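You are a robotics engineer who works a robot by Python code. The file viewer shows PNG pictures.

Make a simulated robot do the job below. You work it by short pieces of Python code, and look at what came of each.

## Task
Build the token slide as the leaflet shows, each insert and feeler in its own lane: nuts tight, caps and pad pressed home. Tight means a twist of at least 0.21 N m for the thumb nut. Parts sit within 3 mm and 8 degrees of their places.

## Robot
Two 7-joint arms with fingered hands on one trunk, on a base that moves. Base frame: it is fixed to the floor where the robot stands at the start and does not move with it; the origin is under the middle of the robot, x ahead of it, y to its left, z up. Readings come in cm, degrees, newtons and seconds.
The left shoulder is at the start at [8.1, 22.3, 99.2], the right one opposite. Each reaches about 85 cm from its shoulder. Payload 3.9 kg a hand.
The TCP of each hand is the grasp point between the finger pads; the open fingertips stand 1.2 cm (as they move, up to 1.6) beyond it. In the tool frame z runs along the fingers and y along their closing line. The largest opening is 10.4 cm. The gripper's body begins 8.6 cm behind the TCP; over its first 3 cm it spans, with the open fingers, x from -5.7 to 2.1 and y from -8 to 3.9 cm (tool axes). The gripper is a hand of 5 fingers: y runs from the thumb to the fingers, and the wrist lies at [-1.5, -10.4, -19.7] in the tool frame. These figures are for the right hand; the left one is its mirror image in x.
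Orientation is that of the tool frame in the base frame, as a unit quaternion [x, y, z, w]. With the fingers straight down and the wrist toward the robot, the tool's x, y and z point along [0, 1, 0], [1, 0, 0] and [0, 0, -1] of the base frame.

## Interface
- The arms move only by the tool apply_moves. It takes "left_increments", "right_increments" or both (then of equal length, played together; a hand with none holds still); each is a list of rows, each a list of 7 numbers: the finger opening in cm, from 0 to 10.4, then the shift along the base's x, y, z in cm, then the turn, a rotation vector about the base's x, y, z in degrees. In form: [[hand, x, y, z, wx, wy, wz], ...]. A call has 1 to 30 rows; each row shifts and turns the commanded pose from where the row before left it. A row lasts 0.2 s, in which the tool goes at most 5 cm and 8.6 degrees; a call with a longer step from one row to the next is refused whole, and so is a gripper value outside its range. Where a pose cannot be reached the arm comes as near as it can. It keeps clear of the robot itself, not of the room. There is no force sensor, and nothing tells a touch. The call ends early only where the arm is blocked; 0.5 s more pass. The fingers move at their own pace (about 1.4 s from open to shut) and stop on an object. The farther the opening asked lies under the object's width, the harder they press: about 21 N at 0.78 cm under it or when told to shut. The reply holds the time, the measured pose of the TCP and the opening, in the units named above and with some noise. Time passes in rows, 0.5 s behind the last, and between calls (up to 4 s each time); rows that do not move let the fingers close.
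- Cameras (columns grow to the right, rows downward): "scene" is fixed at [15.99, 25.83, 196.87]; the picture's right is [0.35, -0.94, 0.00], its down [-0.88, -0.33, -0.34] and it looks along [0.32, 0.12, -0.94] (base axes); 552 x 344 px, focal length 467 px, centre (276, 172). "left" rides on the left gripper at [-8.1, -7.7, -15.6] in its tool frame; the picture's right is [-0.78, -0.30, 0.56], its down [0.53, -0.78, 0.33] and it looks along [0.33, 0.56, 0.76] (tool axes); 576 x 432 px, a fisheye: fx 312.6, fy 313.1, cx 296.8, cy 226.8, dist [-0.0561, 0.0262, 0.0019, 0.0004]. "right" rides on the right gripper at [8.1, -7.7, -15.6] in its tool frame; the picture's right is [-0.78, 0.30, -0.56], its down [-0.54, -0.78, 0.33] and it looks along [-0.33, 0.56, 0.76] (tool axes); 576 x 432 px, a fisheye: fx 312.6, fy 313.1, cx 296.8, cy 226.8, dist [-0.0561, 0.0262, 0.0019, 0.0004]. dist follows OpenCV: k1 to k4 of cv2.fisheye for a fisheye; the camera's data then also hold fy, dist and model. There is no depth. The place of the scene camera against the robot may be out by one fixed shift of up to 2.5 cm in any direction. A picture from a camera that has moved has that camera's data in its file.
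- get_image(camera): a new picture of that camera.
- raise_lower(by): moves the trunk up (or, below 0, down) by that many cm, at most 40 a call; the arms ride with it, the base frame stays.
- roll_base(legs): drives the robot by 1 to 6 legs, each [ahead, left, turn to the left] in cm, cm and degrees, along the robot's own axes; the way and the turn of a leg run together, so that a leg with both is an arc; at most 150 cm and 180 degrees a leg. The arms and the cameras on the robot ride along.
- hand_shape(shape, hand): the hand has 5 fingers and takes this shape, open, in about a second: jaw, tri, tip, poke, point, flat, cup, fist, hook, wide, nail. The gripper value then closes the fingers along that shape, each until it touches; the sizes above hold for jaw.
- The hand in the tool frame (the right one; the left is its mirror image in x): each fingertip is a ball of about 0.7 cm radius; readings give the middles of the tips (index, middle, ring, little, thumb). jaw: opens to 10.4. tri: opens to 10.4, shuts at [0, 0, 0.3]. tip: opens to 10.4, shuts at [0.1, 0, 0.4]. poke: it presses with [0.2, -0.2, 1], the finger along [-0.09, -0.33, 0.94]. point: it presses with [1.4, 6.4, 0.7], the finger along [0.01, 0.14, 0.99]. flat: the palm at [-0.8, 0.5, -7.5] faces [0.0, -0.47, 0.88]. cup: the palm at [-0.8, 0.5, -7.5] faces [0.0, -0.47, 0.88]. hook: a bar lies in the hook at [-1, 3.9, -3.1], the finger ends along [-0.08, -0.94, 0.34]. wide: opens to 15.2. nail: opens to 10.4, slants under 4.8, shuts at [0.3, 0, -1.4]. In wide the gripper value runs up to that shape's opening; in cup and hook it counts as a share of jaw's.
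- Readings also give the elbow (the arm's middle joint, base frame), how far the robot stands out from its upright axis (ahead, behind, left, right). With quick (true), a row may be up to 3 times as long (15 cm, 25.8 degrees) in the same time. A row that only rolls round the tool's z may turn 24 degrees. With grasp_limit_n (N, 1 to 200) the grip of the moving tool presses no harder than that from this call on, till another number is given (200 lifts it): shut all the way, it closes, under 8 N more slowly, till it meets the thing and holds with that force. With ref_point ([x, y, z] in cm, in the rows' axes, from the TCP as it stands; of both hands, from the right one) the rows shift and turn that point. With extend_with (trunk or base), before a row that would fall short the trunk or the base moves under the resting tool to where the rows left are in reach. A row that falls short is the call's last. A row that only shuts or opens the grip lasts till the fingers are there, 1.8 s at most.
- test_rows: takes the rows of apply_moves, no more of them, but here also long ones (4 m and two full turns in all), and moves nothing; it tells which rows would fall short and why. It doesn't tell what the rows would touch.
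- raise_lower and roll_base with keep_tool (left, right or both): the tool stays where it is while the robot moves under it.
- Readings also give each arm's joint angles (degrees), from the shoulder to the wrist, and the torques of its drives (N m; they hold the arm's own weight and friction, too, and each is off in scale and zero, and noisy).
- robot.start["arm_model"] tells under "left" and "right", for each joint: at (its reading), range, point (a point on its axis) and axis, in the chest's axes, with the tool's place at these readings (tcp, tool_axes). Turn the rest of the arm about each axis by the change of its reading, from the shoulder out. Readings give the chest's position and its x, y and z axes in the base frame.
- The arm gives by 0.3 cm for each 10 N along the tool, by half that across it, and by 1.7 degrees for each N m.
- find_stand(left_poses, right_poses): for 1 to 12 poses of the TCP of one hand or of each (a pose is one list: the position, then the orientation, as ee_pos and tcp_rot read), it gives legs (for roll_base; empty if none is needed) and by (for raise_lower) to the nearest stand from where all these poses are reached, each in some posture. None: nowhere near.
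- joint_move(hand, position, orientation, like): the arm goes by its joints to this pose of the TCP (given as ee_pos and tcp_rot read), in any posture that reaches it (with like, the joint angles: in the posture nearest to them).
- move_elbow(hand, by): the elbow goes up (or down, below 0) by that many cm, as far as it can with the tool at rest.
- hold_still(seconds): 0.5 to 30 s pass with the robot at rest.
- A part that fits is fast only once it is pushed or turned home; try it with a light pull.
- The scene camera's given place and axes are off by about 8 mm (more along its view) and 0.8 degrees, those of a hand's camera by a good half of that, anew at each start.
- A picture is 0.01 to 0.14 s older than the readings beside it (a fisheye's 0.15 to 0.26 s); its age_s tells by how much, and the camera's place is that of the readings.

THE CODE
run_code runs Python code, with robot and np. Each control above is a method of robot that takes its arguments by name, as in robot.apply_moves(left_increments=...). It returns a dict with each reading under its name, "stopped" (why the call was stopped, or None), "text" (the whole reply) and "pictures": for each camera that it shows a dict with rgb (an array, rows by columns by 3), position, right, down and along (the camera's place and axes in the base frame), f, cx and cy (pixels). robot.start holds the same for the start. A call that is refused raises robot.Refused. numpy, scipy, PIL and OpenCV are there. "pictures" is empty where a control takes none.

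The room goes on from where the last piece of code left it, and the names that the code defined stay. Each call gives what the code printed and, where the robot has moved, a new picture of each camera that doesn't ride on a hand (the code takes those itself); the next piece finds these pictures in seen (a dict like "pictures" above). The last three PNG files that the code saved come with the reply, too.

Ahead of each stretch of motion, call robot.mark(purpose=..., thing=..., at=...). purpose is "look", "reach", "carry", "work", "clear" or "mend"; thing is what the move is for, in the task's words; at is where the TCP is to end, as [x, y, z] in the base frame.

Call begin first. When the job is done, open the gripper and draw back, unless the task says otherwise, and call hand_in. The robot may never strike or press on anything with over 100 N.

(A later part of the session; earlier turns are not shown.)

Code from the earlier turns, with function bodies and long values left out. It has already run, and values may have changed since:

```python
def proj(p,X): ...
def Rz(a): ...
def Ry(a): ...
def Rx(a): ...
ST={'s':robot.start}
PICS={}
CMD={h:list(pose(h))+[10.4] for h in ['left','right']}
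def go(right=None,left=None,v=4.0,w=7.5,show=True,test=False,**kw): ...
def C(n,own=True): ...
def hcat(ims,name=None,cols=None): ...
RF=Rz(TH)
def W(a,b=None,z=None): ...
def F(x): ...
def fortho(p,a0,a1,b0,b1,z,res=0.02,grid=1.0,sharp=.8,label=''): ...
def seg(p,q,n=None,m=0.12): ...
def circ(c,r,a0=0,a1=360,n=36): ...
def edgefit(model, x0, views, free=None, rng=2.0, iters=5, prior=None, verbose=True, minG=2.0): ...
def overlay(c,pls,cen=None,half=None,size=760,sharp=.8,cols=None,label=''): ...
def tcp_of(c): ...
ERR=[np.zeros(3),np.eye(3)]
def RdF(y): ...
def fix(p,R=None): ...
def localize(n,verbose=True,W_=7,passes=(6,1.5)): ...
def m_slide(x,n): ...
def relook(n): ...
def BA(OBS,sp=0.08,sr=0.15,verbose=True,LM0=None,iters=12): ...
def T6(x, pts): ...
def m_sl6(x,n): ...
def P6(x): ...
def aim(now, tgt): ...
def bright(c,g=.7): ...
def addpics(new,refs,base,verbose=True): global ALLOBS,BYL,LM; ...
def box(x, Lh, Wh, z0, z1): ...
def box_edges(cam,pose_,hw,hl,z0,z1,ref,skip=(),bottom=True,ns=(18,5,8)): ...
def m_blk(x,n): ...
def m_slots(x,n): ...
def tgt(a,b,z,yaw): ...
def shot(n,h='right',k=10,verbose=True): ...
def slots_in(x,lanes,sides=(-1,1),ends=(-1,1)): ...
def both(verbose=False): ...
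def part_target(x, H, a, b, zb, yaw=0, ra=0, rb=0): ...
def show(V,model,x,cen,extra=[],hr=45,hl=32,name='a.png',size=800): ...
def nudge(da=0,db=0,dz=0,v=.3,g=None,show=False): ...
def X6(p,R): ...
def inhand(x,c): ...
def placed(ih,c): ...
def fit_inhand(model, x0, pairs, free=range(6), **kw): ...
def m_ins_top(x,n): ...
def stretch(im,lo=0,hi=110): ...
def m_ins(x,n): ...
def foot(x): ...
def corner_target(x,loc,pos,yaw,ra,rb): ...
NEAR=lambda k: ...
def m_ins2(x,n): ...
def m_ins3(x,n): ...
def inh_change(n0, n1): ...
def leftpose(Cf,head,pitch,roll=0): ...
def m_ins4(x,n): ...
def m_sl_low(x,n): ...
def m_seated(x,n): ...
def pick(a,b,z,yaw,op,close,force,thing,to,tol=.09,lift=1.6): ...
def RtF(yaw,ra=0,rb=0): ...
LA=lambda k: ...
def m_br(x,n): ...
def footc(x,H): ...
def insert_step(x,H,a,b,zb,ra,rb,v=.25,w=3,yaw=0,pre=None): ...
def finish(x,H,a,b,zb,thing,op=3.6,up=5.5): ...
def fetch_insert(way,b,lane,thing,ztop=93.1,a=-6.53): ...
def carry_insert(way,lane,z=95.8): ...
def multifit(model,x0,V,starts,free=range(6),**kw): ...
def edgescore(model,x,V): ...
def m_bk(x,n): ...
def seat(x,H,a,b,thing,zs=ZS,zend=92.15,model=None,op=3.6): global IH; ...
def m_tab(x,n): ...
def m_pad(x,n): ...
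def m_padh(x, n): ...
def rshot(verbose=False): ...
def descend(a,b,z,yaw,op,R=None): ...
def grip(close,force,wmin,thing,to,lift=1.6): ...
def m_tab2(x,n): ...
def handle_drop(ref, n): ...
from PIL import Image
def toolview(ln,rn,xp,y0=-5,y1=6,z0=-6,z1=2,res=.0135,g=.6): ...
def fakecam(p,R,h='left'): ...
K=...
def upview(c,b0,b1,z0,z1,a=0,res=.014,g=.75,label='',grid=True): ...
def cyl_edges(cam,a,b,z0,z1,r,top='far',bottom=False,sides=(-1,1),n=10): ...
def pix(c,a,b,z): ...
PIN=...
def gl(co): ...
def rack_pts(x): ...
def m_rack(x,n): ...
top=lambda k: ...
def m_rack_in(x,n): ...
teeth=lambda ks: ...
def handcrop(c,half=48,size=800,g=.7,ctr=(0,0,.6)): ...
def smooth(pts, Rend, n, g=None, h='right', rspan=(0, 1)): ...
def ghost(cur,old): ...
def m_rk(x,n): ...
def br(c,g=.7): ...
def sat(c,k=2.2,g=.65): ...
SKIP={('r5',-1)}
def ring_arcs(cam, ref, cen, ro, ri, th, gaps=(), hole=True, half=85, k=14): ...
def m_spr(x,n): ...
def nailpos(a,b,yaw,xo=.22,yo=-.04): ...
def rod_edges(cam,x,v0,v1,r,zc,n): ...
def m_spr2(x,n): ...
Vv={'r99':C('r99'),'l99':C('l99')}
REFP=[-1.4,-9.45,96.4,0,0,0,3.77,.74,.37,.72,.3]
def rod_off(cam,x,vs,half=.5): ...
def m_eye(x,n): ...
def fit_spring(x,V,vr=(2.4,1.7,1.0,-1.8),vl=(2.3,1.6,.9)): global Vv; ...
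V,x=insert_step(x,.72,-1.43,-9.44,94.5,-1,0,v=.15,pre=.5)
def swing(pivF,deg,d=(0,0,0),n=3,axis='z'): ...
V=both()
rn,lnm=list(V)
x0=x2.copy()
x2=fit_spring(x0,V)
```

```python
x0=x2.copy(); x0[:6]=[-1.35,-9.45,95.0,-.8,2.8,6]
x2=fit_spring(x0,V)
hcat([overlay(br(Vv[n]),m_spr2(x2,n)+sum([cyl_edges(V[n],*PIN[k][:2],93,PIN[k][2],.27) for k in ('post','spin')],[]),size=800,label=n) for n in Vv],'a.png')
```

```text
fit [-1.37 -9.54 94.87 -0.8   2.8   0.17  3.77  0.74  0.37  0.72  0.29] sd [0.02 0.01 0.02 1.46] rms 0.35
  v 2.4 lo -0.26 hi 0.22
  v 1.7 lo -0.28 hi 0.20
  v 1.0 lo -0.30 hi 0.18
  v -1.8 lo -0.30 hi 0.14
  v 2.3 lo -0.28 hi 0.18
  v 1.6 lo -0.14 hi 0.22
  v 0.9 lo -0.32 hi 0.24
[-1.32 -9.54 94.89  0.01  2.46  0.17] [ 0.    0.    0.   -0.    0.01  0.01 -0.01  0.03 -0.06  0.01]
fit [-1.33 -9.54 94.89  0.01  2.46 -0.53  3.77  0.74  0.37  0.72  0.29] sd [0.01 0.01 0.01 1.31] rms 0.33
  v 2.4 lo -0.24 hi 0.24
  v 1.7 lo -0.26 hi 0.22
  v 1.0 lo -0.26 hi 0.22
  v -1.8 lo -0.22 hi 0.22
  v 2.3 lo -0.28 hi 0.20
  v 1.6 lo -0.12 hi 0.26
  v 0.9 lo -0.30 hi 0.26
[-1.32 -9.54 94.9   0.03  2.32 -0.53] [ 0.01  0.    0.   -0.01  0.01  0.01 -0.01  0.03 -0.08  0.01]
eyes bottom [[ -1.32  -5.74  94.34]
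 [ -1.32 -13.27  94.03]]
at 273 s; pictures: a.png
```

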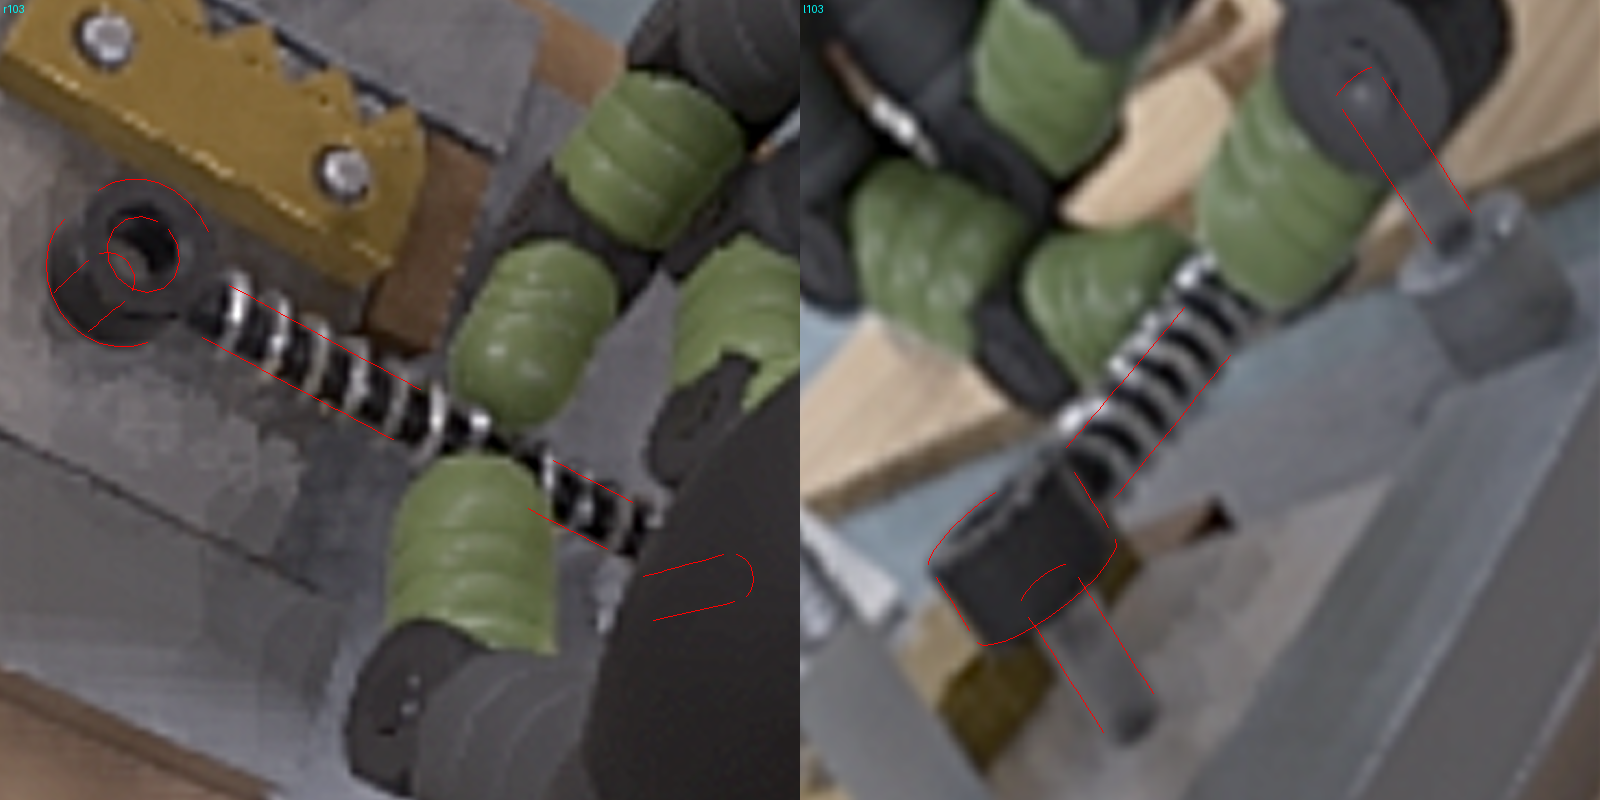

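```python
nudge(-.09,.07,0,v=.06)
swing((-1.4,-13.2,94.4),-2.5,(0,0,-.15),n=3,axis='a')
V=both(); rn,lnm=list(V)
x0=x2.copy(); x0[:6]=[-1.42,-9.45,94.6,0,-.3,0]; REFP[2]=94.6
x2=fit_spring(x0,V)
hcat([overlay(br(Vv[n]),m_spr2(x2,n)+sum([cyl_edges(V[n],*PIN[k][:2],93,PIN[k][2],.27) for k in ('post','spin')],[]),size=800,label=n) for n in Vv],'a.png')
```

```text
pic 104 lm 169 176 tcp(F) [-1.42 -9.97 93.39] seen-cmd [0.01 0.02 0.3 ] w 0.42
fit [-1.53 -9.39 94.75  0.   -0.3  10.25  3.77  0.74  0.37  0.72  0.29] sd [0.01 0.01 0.02 1.56] rms 0.34
  v 2.4 lo -0.34 hi 0.22
  v 1.7 lo -0.30 hi 0.20
  v 1.0 lo -0.32 hi 0.18
  v -1.8 lo -0.38 hi 0.10
  v 2.3 lo -0.10 hi 0.40
  v 1.6 lo -0.16 hi 0.40
  v 0.9 lo -0.10 hi 0.48
[-1.25 -9.39 94.38  4.16  5.35 10.25] [ 0.    0.   -0.    0.02 -0.   -0.   -0.   -0.05  0.02 -0.  ]
fit [-1.3  -9.38 94.43  4.16  5.35  8.32  3.77  0.74  0.37  0.72  0.29] sd [0.02 0.01 0.02 1.67] rms 0.31
  v 2.4 lo -0.32 hi 0.26
  v 1.7 lo -0.26 hi 0.26
  v 1.0 lo -0.24 hi 0.24
  v -1.8 lo -0.26 hi 0.24
  v 2.3 lo -0.14 hi 0.38
  v 1.6 lo -0.28 hi 0.28
  v 0.9 lo -0.32 hi 0.34
[-1.28 -9.37 94.4   4.46  5.75  8.32] [ 0.    0.   -0.    0.03 -0.   -0.01 -0.   -0.11  0.01  0.01]
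eyes bottom [[ -1.68  -5.57  94.07]
 [ -1.1  -13.05  93.31]]
at 275 s; pictures: scene, a.png
```

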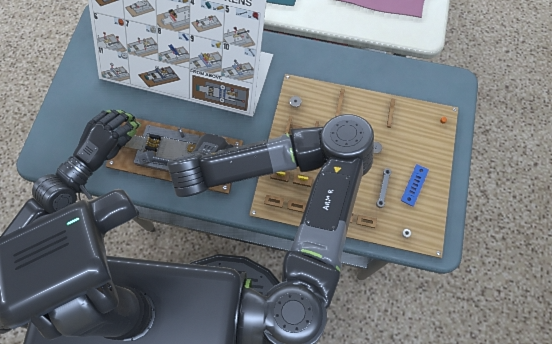

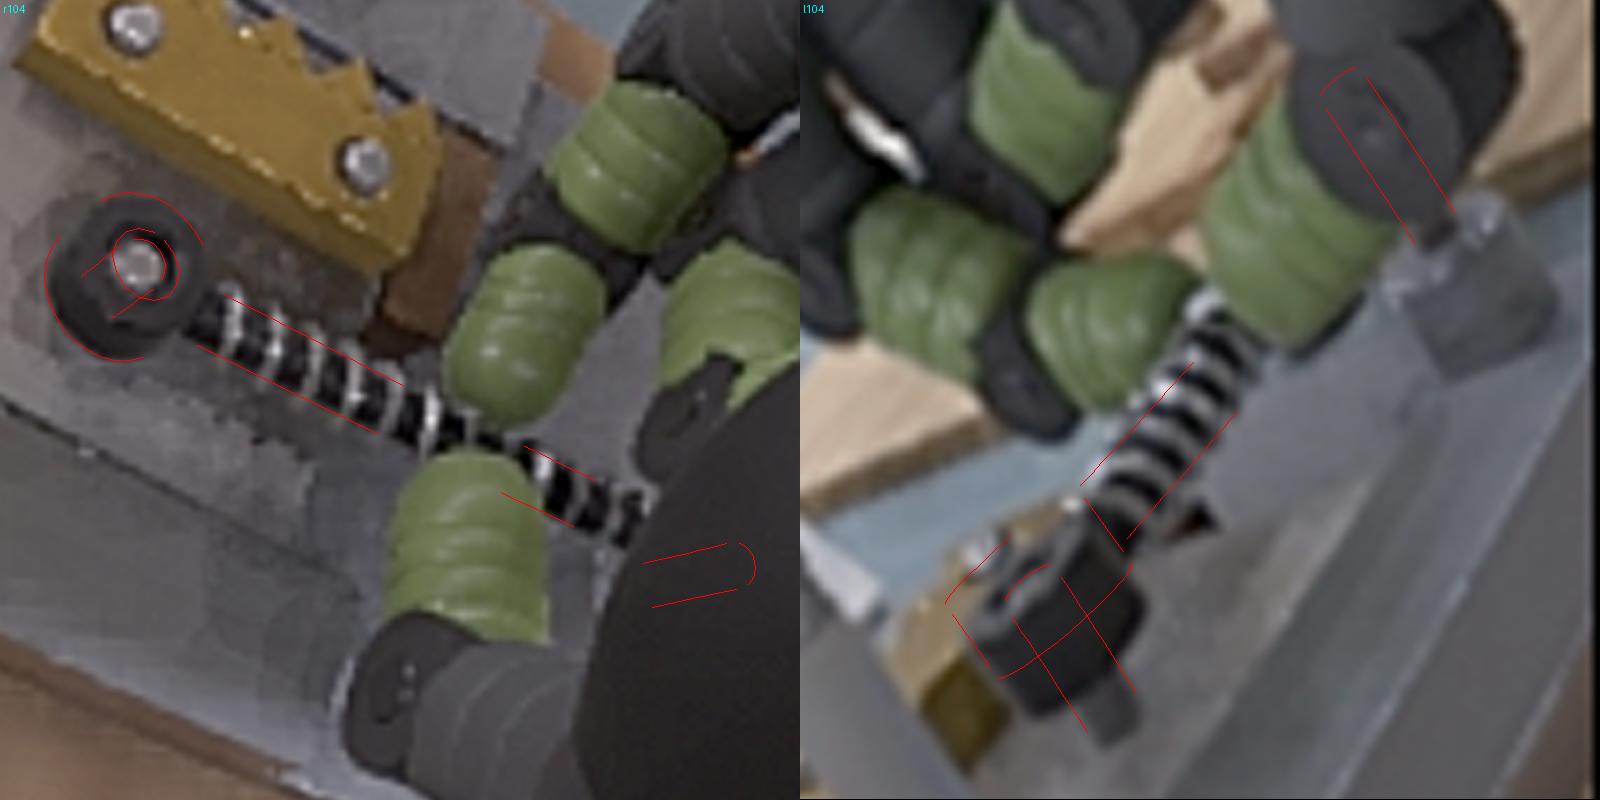

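```python
robot.mark(purpose='clear',thing='spring',at=list(map(float,W(-1.2,-11,98))))
p0=CMD['right'][0].copy()
go(right=[(p0+[0,0,-.15],None,1.0),(None,None,1.5),(None,None,2.0),(p0+[0,0,.3],None,2.0),(p0+[0,0,1.6],None,2.0),(p0+RF@[.3,-1.5,5],None,2.6,2.5)],show=False)
V=both(); rn,lnm=list(V)
hcat([upview(V[lnm],-15.5,-3.5,92,96,-1.42,.0135,label=lnm),fortho(br(V[rn]),-4,5.5,-15,-3.5,93.7,res=.0135,label=rn)],'a.png')
```

```text
pic 105 lm 303 184 tcp(F) [ -1.18 -11.39  98.41] seen-cmd [-0.04  0.1   0.32] w 2.52
at 278 s; pictures: scene, a.png
```

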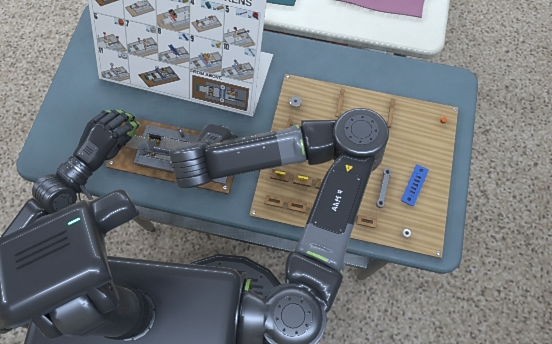

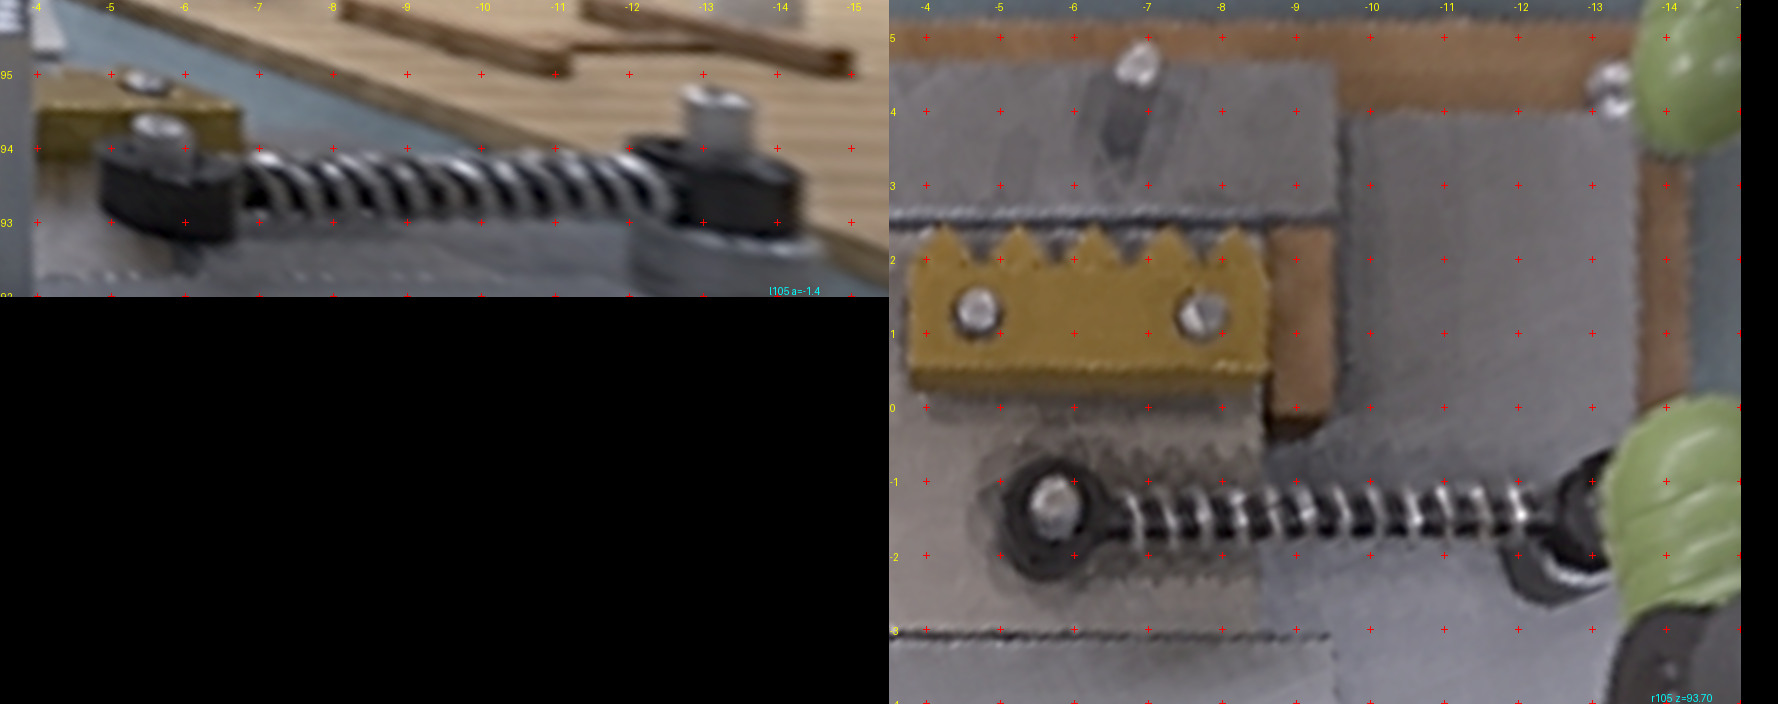

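```python
def m_pawl(x,n):
    # origin: hole centre on the top face; local a toward the tip
    ro,ri,th,tl,tw=x[6:11]
    L=ring_arcs(Vv[n],REFP,((0,0),(0,0)),ro,ri,th,[(0,40)]+GAP.get(n,[]),hole=n[0]!='l')
    cl=(Rz(REFP[3]).T@(F(Vv[n]['position'])-np.array(REFP[:3])))
    for s in (-1,1):
        if (n,s) in SKIP: continue
        vis=(cl[0]-1.75)*.45+s*cl[1]*.9>0
        L.append(seg((tl,0,-th*vis),(.85,s*tw,-th*vis),7,.12))
    if n[0]=='l': L.append(seg((tl,0,0),(tl,0,-th),5,.1))
    return [T6(x,e) for e in L]
GAP={}; SKIP=set()
Vv={n:C(n) for n in ['r5','r65','r80','r95','r4']}
REFP=[7.58,-42.32,91.55,94,0,0,.9,.33,.8,1.75,.42]
xpw=edgefit(m_pawl,REFP,Vv,free=[0,1,2,3,6,7,8,9,10],rng=1.5)
hcat([overlay(Vv[n],m_pawl(xpw,n),size=350,label=n) for n in Vv],'a.png')
for ypl in (62,66):
    yw=ypl-(180-xpw[3]); ta,tb=nailpos(xpw[0],xpw[1],yw,.25,0)
    p_,R_=tgt(ta,tb,92.6,yw)
    _=go(right=smooth([W(2,-24,99.5),p_+RF@[-.8,3,3.5],p_],R_,12,g=2.8)+[(p_+[0,0,-2.7],None,None)],test=True)
```

```text
fit [  7.55 -42.36  91.53  93.16   0.     0.     0.91   0.36   0.73   1.8    0.38] sd [0.01 0.01 0.02 0.37 0.01 0.01 0.03 0.04 0.01] rms 0.27
13 rows: every row is in reach
right fingertips at the last pose, as now bent (base frame): [[61.8, 23.2, 91.2], [59.2, 22.8, 94.5], [58.4, 21.4, 95.3], [58.0, 20.4, 96.0], [57.9, 24.5, 91.3]]
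13 rows: every row is in reach
right fingertips at the last pose, as now bent (base frame): [[61.8, 23.3, 91.2], [59.2, 22.8, 94.5], [58.6, 21.3, 95.3], [58.2, 20.2, 96.0], [57.9, 24.3, 91.3]]
at 278 s; pictures: scene, a.png
```

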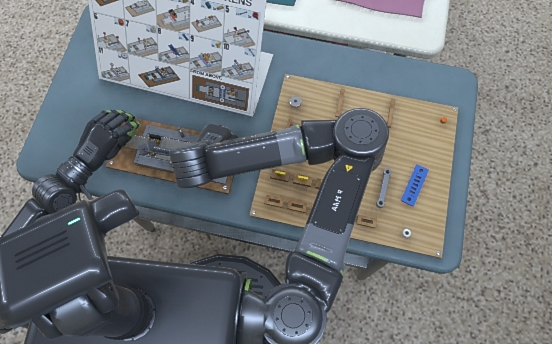

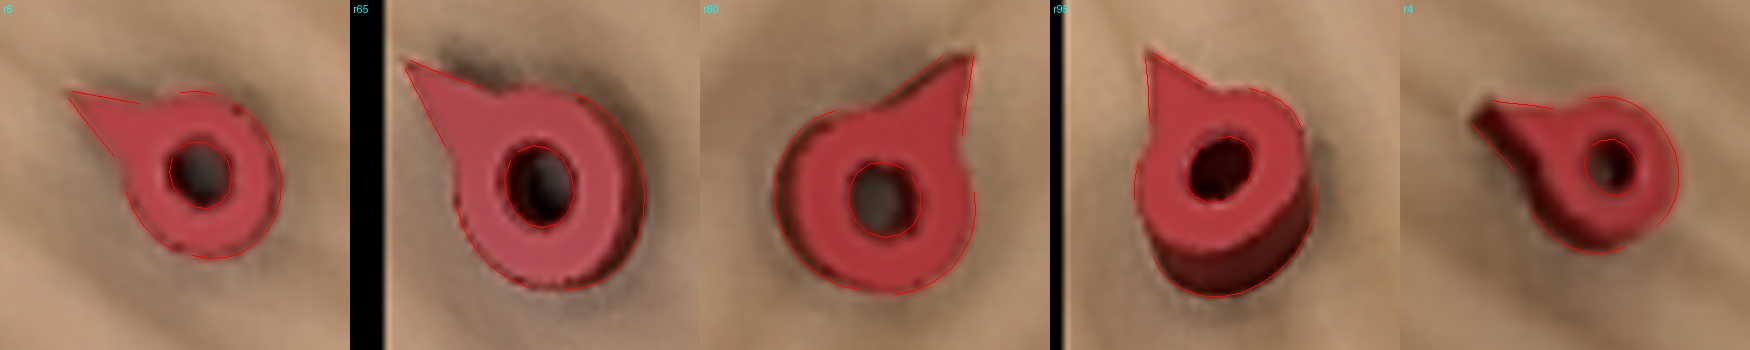

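```python
pL,RL=leftpose((-18,11.5,100.3),-25.5,56,8); print(F(pL),np.round(proj(fakecam(pL,RL),W(K))).astype(int).tolist())
yw=63-(180-xpw[3]); ta,tb=nailpos(xpw[0],xpw[1],yw,.25,0)
robot.mark(purpose='reach',thing='pawl',at=list(map(float,W(ta,tb,90.1))))
p_,R_=tgt(ta,tb,92.3,yw)
go(right=smooth([W(2,-24,99.5),p_+RF@[-.8,3,3.5],p_],R_,13,g=2.8),left=smooth([pL],RL,6,h='left'))
c=rshot(); n=list(PICS)[-1]; print(ST['s']['right_fingertips'])
Vv={n:c}
hcat([overlay(c,m_pawl(xpw,n),size=800,half=60,label=n),Image.fromarray(c['rgb']).resize((864,648))],'a.png')
```

```text
[ 1.08 10.1  98.83] [[534, 131], [547, 151], [473, 194], [485, 205], [468, 157], [411, 193], [515, 223], [511, 100]]
right t 282.1 pos [59.89 23.56 92.18] err [ 0.01 -0.03  0.2 ] roterr [ 0.14 -0.21 -0.3 ] w 2.7 q [ 78.  72. -98. 126.  37. -77.  96.] elb [ 38.  -2. 120.]
left t 282.1 pos [46.43 74.94 98.9 ] err [ 0.1  -0.06  0.07] roterr [ 0.08 -0.04  0.17] w 0.89 q [-11.  63. -19. 124.  61.  12. -18.] elb [ -1.  95. 107.]
r106 lm 133 tcp [  7.48 -42.63  92.37] seen-cmd [-0.02  0.06  0.39] w 2.7
[[0.21, 2.14, -1.45], [-0.91, -0.4, -4.68], [-2.54, -0.7, -5.58], [-3.62, -0.82, -6.18], [0.35, -2.23, -1.48]]
at 283 s; pictures: scene, a.png
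```

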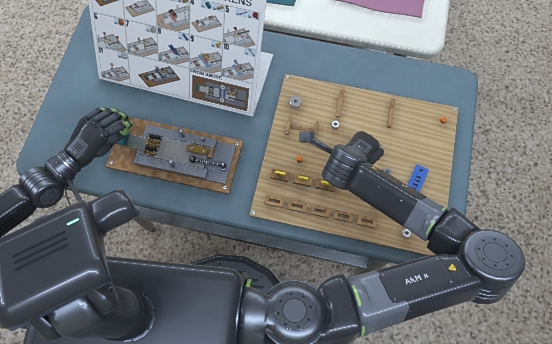

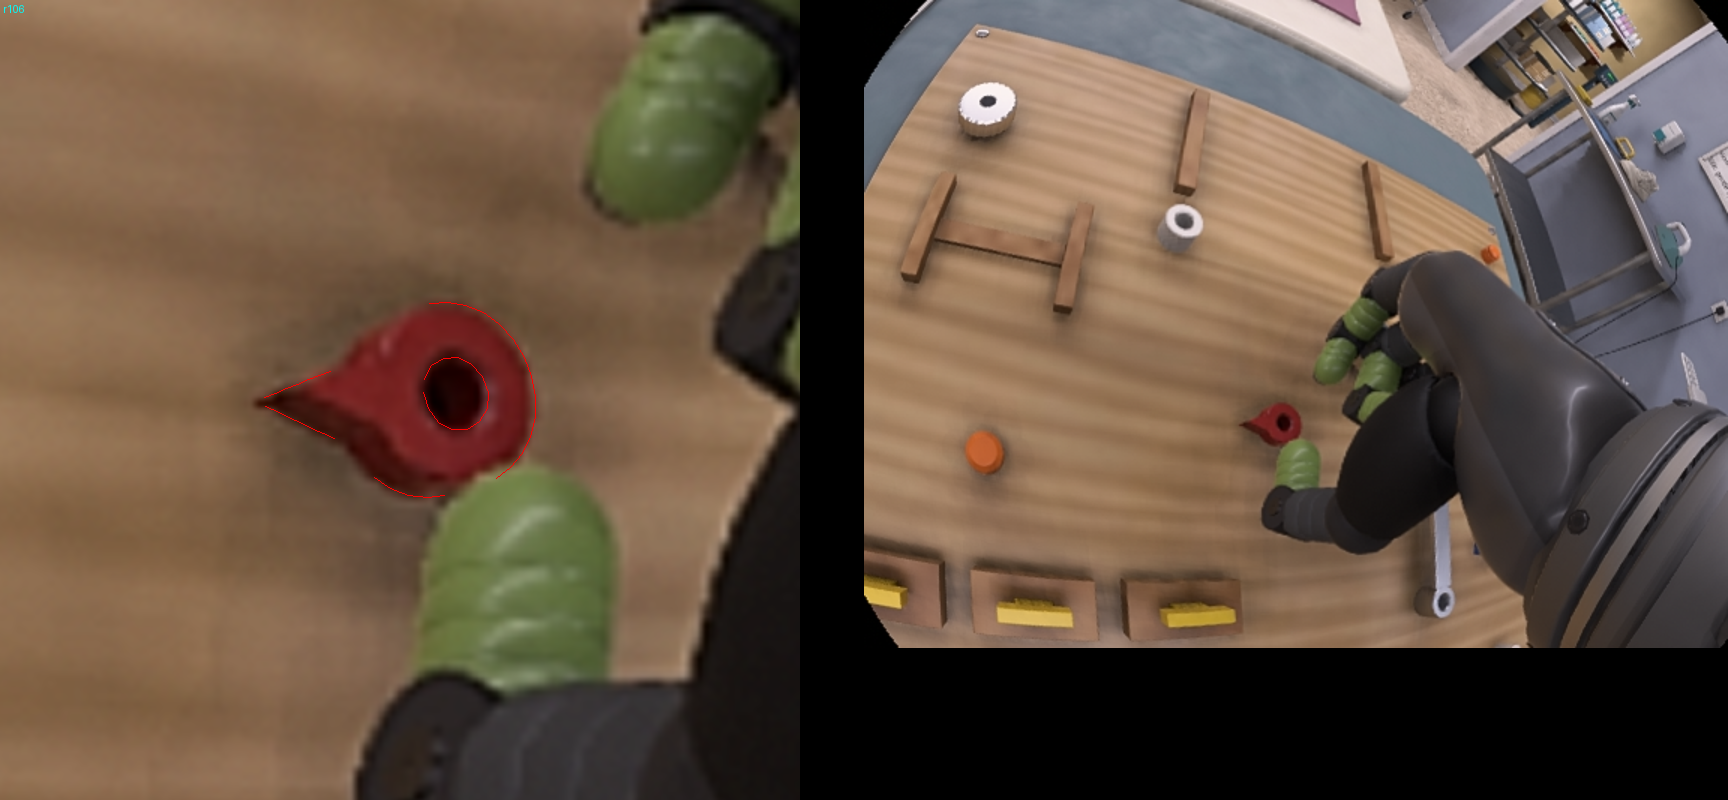

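```python
def naildown(a,b,yaw,z=90.03,xo=.27,yo=-.04,op=None):
    ta,tb=nailpos(a,b,yaw,xo,yo); p_,R_=tgt(ta,tb,z,yaw); go(right=[(p_+[0,0,1.1],R_,op,1.5),(p_,R_,op,.55)],show=False)
    c=rshot(); print(' off',F(tcp_of(c)[0])-[ta,tb,z],ST['s']['right_fingertips'][0],ST['s']['right_fingertips'][4]); return c
c=naildown(xpw[0],xpw[1],yw); n=list(PICS)[-1]; Vv={n:c}
hcat([overlay(c,m_pawl(xpw,n),size=800,half=60,label=n),fortho(c,4,11,-46,-39,91.5,res=.009,label=n)],'a.png')
```

```text
r107 lm 125 tcp [  7.59 -42.53  90.18] seen-cmd [0.08 0.15 0.54] w 2.77
 off [0.11 0.09 0.15] [0.21, 2.14, -1.45] [0.16, -2.23, -1.54]
at 284 s; pictures: scene, a.png
```

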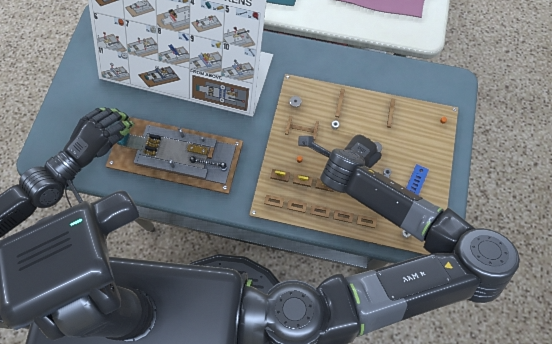

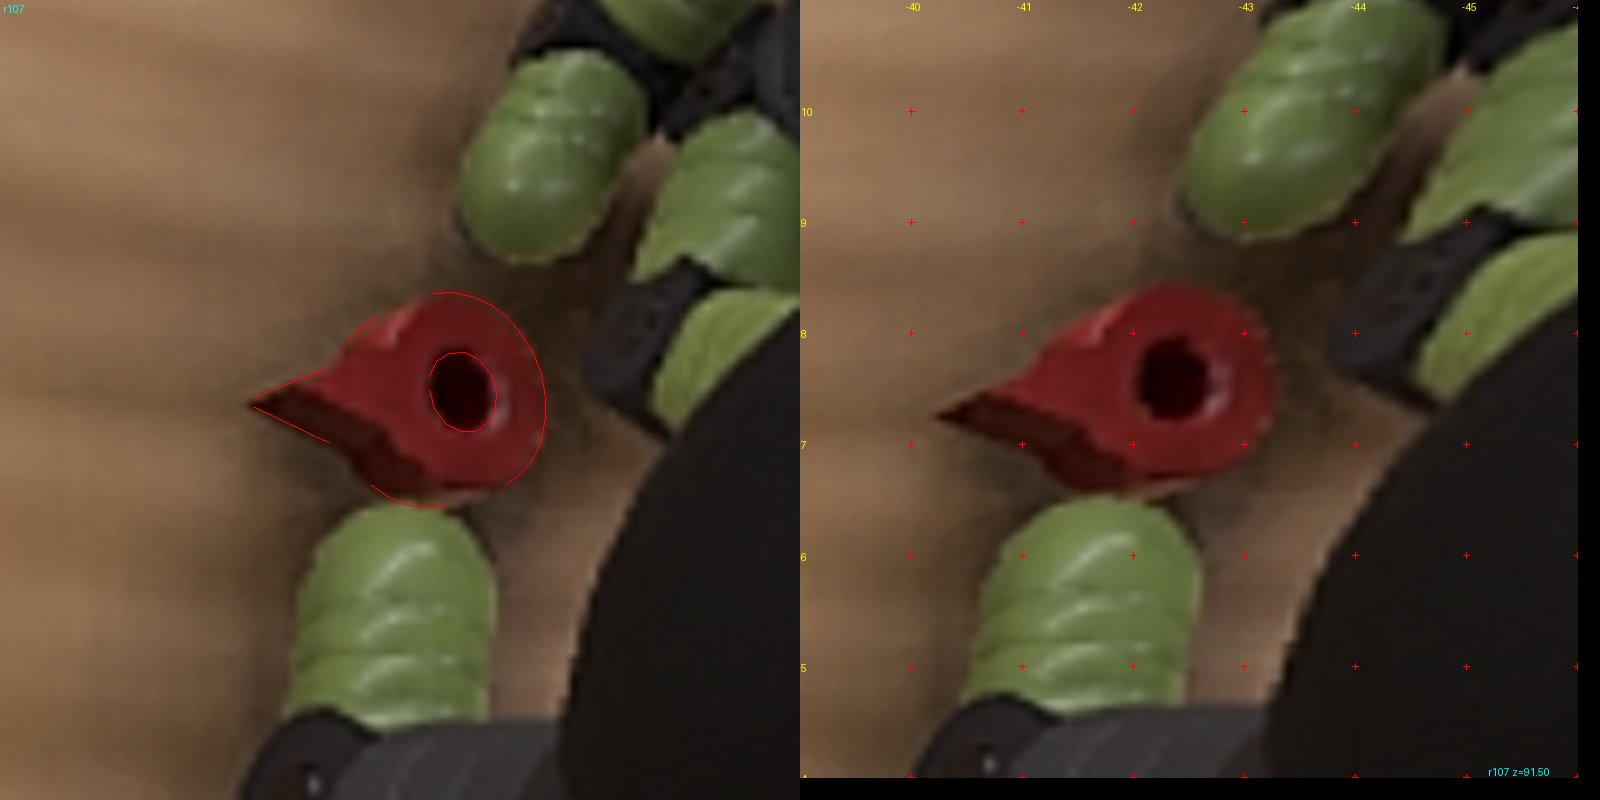

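```python
go(right=[(CMD['right'][0]+[0,0,-.05],None,0.0),(None,None,0.0)],grasp_limit_n=5,show=False); print('closed',ST['s']['right_grip_width'],ST['s']['right_fingertips'])
robot.mark(purpose='carry',thing='pawl',at=list(map(float,W(4.1,-6.85,93.4))))
nudge(0,0,1.6,v=.8)
c=rshot(); n=list(PICS)[-1]; print(ST['s']['right_fingertips'])
xx=xpw.copy(); xx[2]+=1.4; Vv={n:c}
hcat([overlay(c,m_pawl(xx,n),size=800,half=60,label=n),fortho(c,4,11,-46,-39,92.9,res=.009,label=n)],'a.png')
```

```text
closed 1.41 [[0.3, 1.34, -1.44], [-0.91, -0.4, -4.68], [-2.54, -0.7, -5.58], [-3.62, -0.82, -6.18], [0.18, -1.56, -1.47]]
r108 lm 102 tcp [  7.49 -42.59  91.51] seen-cmd [-0.02  0.09  0.32] w 1.22
[[0.4, 1.33, -1.31], [-0.8, -0.25, -5.82], [-2.5, -0.6, -6.48], [-3.59, -0.61, -6.93], [0.32, -1.44, -1.5]]
at 287 s; pictures: scene, a.png
```

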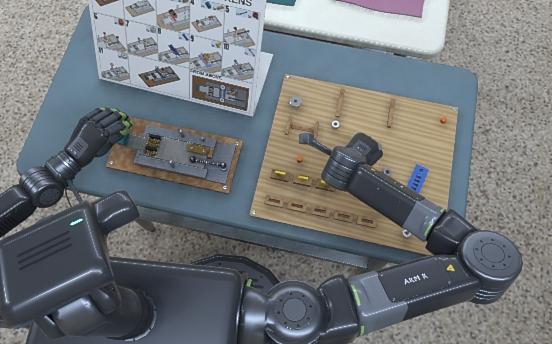

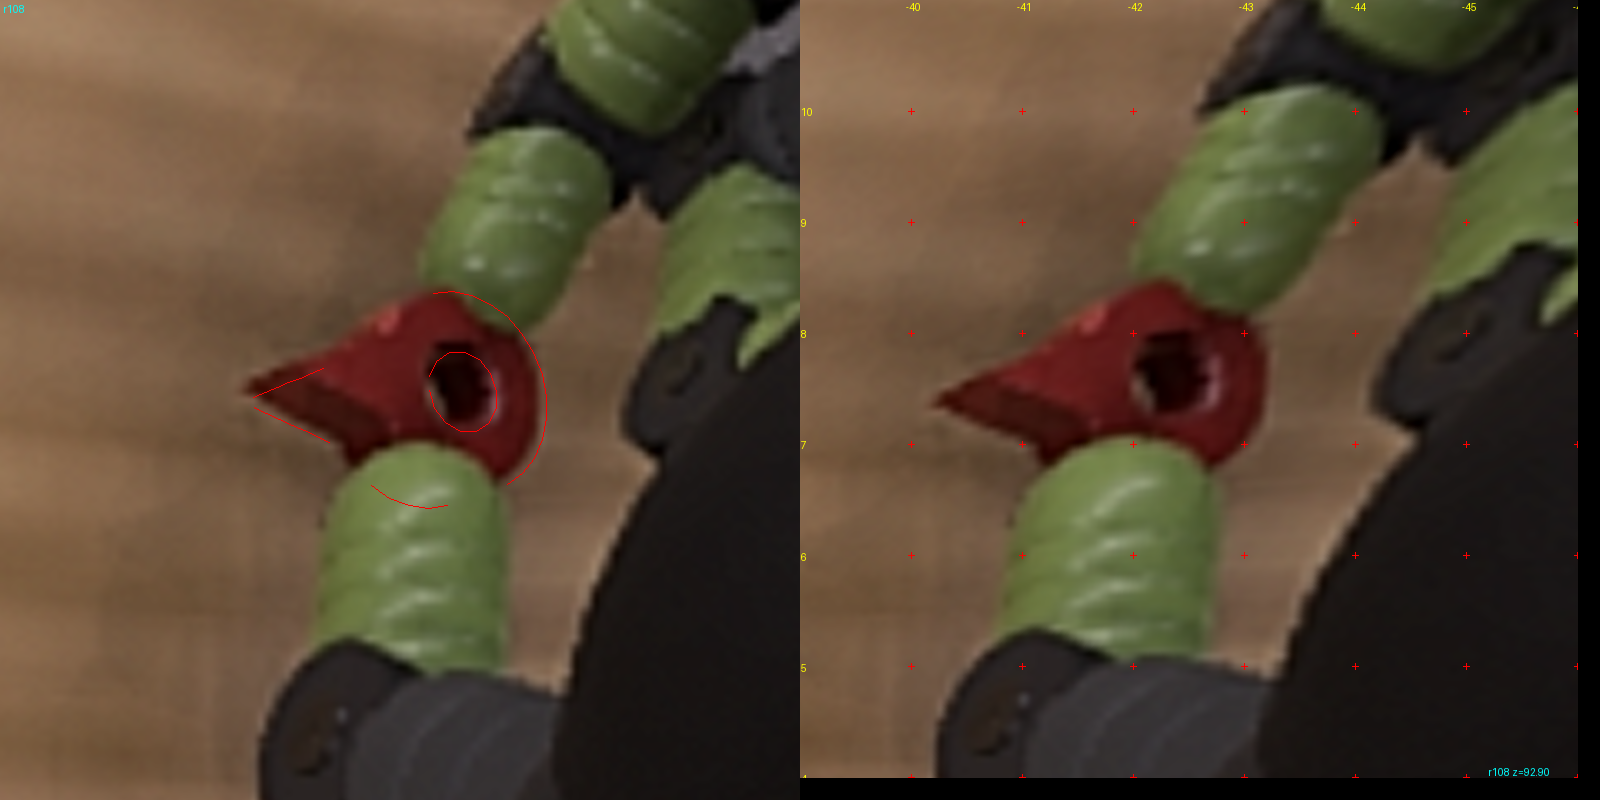

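```python
ta,tb=nailpos(3.95,-6.72,65,.33,-.02)
p_,R_=tgt(ta,tb,95.05,65)
go(right=smooth([CMD['right'][0]+RF@[-.2,2,3.5],W(5.3,-24,97.5),p_+RF@[.1,-3,1.6],p_],R_,22,rspan=(.05,.92)),w=8.5)
V=both(); rn,lnm=list(V); print(ST['s']['right_fingertips'])
hcat([upview(V[lnm],-12,-2,92.5,98.5,3.95,.0125,label=lnm),handcrop(V[rn],60)],'a.png')
```

```text
right t 292.1 pos [51.9  58.48 94.99] err [ 0.09 -0.09  0.26] roterr [ 0.37  0.26 -0.32] w 1.26 q [ 86.  30. -97. 109.  66. -49.  30.] elb [ 51.  18. 119.]
pic 109 lm 190 150 tcp(F) [ 4.2  -7.06 94.96] seen-cmd [-0.07 -0.13  0.23] w 1.26
[[0.26, 1.33, -1.4], [-0.8, -0.25, -5.82], [-2.53, -0.5, -6.42], [-3.68, -0.62, -6.87], [0.32, -1.44, -1.5]]
at 293 s; pictures: scene, a.png
```

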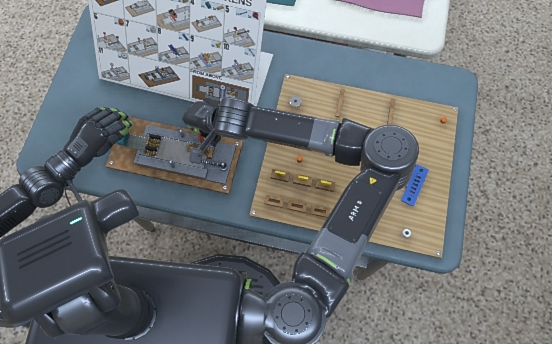

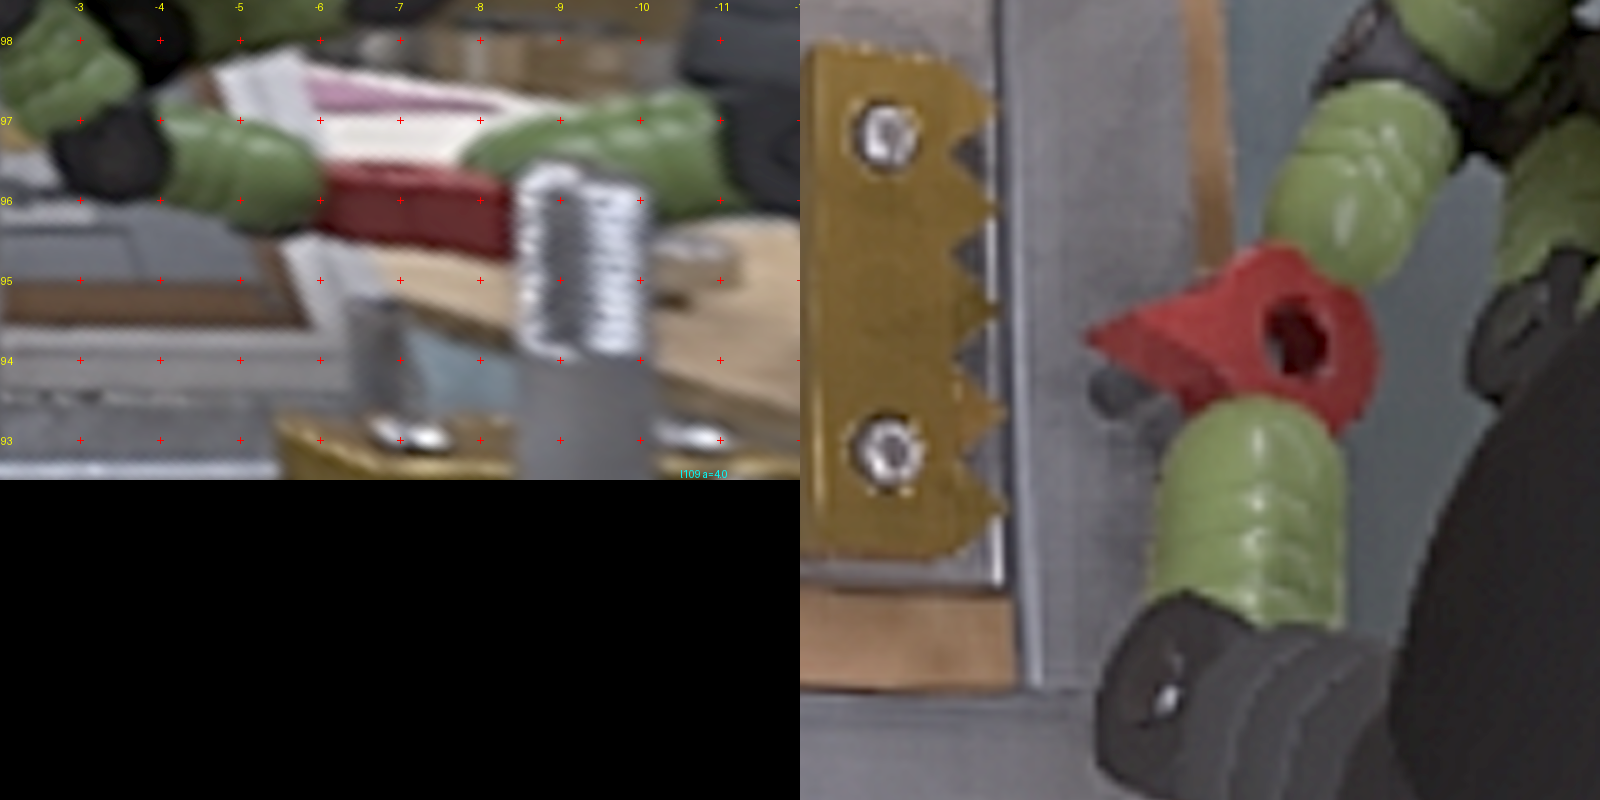

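```python
def m_pawl2(x,n):
    ro,ri,th,tl,tw=x[6:11]
    if n[0]=='l':
        L=[circ((0,0,-th),ro,-85,-30,7),seg((tl,0,-th),(.85,-tw,-th),7,.15),seg((tl,0,0),(.85,-tw,0),6,.25),circ((0,0,0),ro,115,175,7),circ((0,0,0),ro,-80,-30,6)]
    else:
        L=[circ((0,0,0),ri,0,340,14),circ((0,0,0),ro,115,205,10),circ((0,0,0),ro,-88,-55,4),seg((tl,0,-th),(.85,tw,-th),7,.12),seg((tl,0,0),(.85,-tw,0),6,.15),seg((tl,0,0),(.85,tw,0),6,.15)]
    return [T6(x,e) for e in L]
Vv=V
x0=np.r_[3.95,-6.85,96.35,180,0,0,xpw[6:]]; x0[8]=.78
x=multifit(m_pawl2,x0,Vv,[np.array([da,db,0,dy,0,0]) for da in (-.1,.1) for db in (-.1,.1) for dy in (-4,0,4)],rng=2.0,prior=[.5,.5,.3,10,5,5]+[1]*5)
x=edgefit(m_pawl2,x,Vv,free=range(6),rng=1.2,prior=[.5,.5,.3,10,5,5]+[1]*5)
hcat([overlay(br(Vv[n]),m_pawl2(x,n)+cyl_edges(V[n],*PIN['pawl'][:2],93,PIN['pawl'][2],.27),size=800,label=n) for n in Vv],'a.png'); print(footc(x,.78))
```

```text
best 0.59 [  3.98  -6.92  96.35 177.42   3.81  -1.84]
fit [  3.99  -6.92  96.34 177.56   3.64  -2.1    0.91   0.36   0.78   1.8    0.38] sd [0.02 0.01 0.01 0.79 1.07 0.74] rms 0.27
[ 3.96 -6.97 95.57]
at 293 s; pictures: a.png
```

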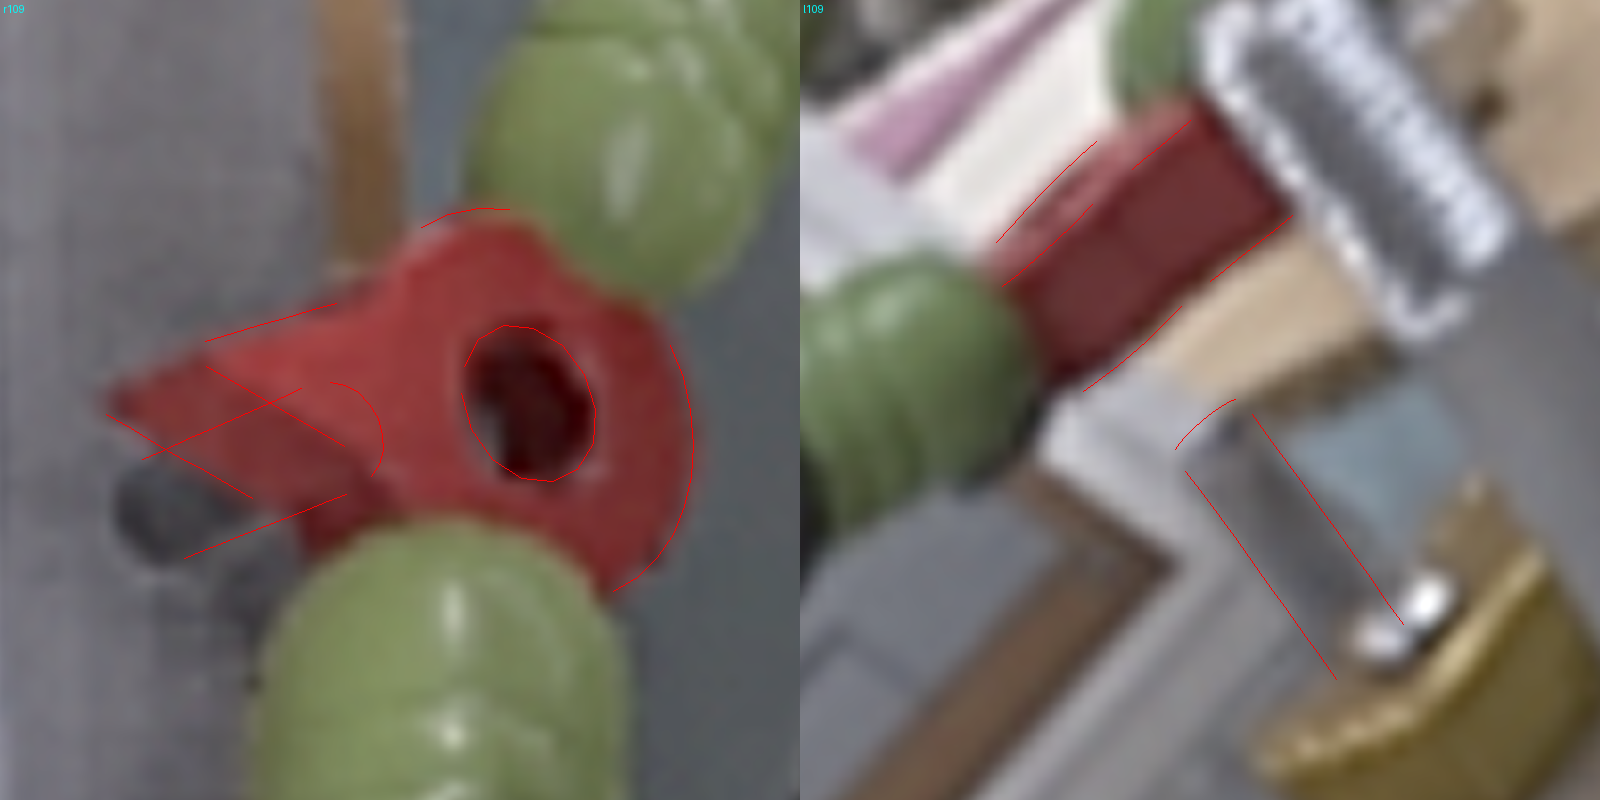

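```python
IH=inhand(x,V[rn])
V,x=insert_step(x,.78,3.95,-6.72,94.98,0,0,v=.25,yaw=179.5); rn,lnm=list(V); Vv=V
x2=edgefit(m_pawl2,x,Vv,free=range(6),rng=1.3,prior=[.5,.5,.3,10,3,3]+[1]*5); print(footc(x2,.78))
hcat([overlay(br(Vv[n]),m_pawl2(x2,n)+cyl_edges(V[n],*PIN['pawl'][:2],93,PIN['pawl'][2],.27),size=600,label=n) for n in Vv]+[handcrop(V[rn],110,600,ctr=(0,2,-1))],'a.png')
```

```text
pic 110 lm 197 147 tcp(F) [ 4.13 -6.83 94.37] seen-cmd [-0.16 -0.2   0.22] w 1.26
foot [ 3.86 -6.78 94.97] angles [179.26   0.4    0.12]
fit [  3.86  -6.78  95.75 179.49  -0.18  -0.51   0.91   0.36   0.78   1.8    0.38] sd [0.02 0.01 0.01 0.82 1.   0.71] rms 0.28
[ 3.85 -6.77 94.97]
at 294 s; pictures: scene, a.png
```

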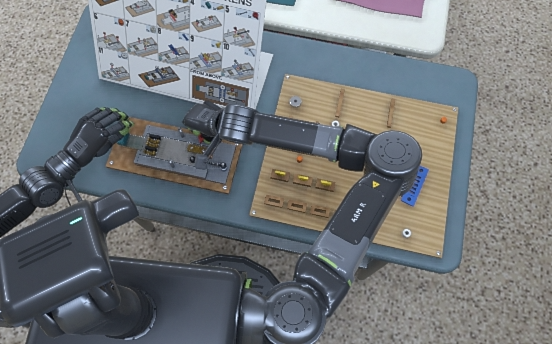

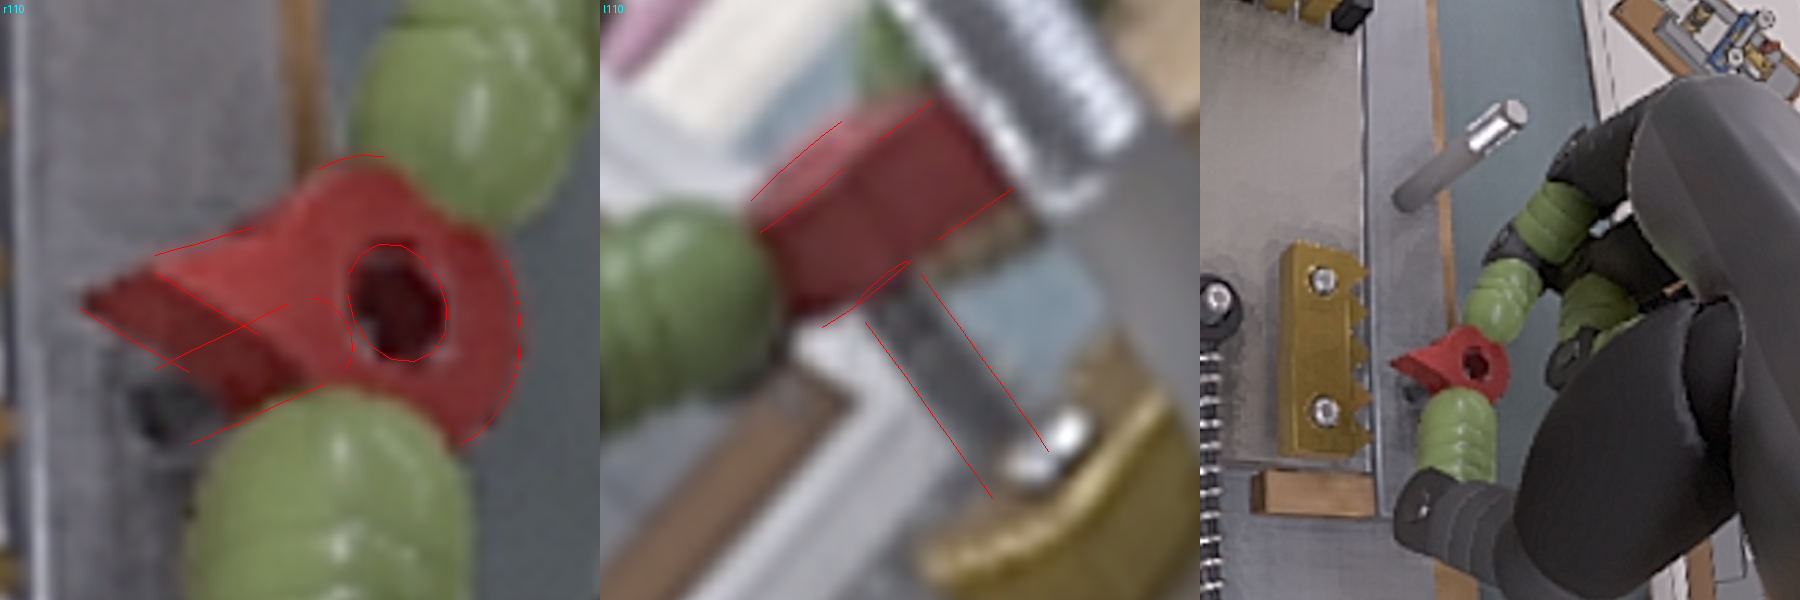

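```python
x=x2; IH=inhand(x,V[rn])
robot.mark(purpose='work',thing='pawl onto its pin',at=list(map(float,W(4.2,-6.8,93.3))))
V,x=insert_step(x,.78,3.96,-6.71,94.45,0,0,v=.15,yaw=179.7,pre=.47); rn,lnm=list(V); Vv=V
x2=edgefit(m_pawl2,x,Vv,free=range(6),rng=1.6,prior=[.5,.5,.3,10,3,3]+[1]*5); print(footc(x2,.78))
hcat([overlay(br(Vv[n]),m_pawl2(x,n)+cyl_edges(V[n],*PIN['pawl'][:2],93,PIN['pawl'][2],.27),size=700,label=n) for n in Vv],'a.png')
```

```text
pic 111 lm 196 150 tcp(F) [ 4.31 -6.73 93.91] seen-cmd [-0.1  -0.16  0.28] w 1.26
foot [ 4.02 -6.67 94.51] angles [179.96  -0.22  -0.1 ]
fit [  4.    -6.7   95.31 179.29  -0.94  -1.64   0.91   0.36   0.78   1.8    0.38] sd [0.02 0.02 0.01 0.93 1.04 0.68] rms 0.33
[ 3.97 -6.68 94.53]
at 296 s; pictures: scene, a.png
```

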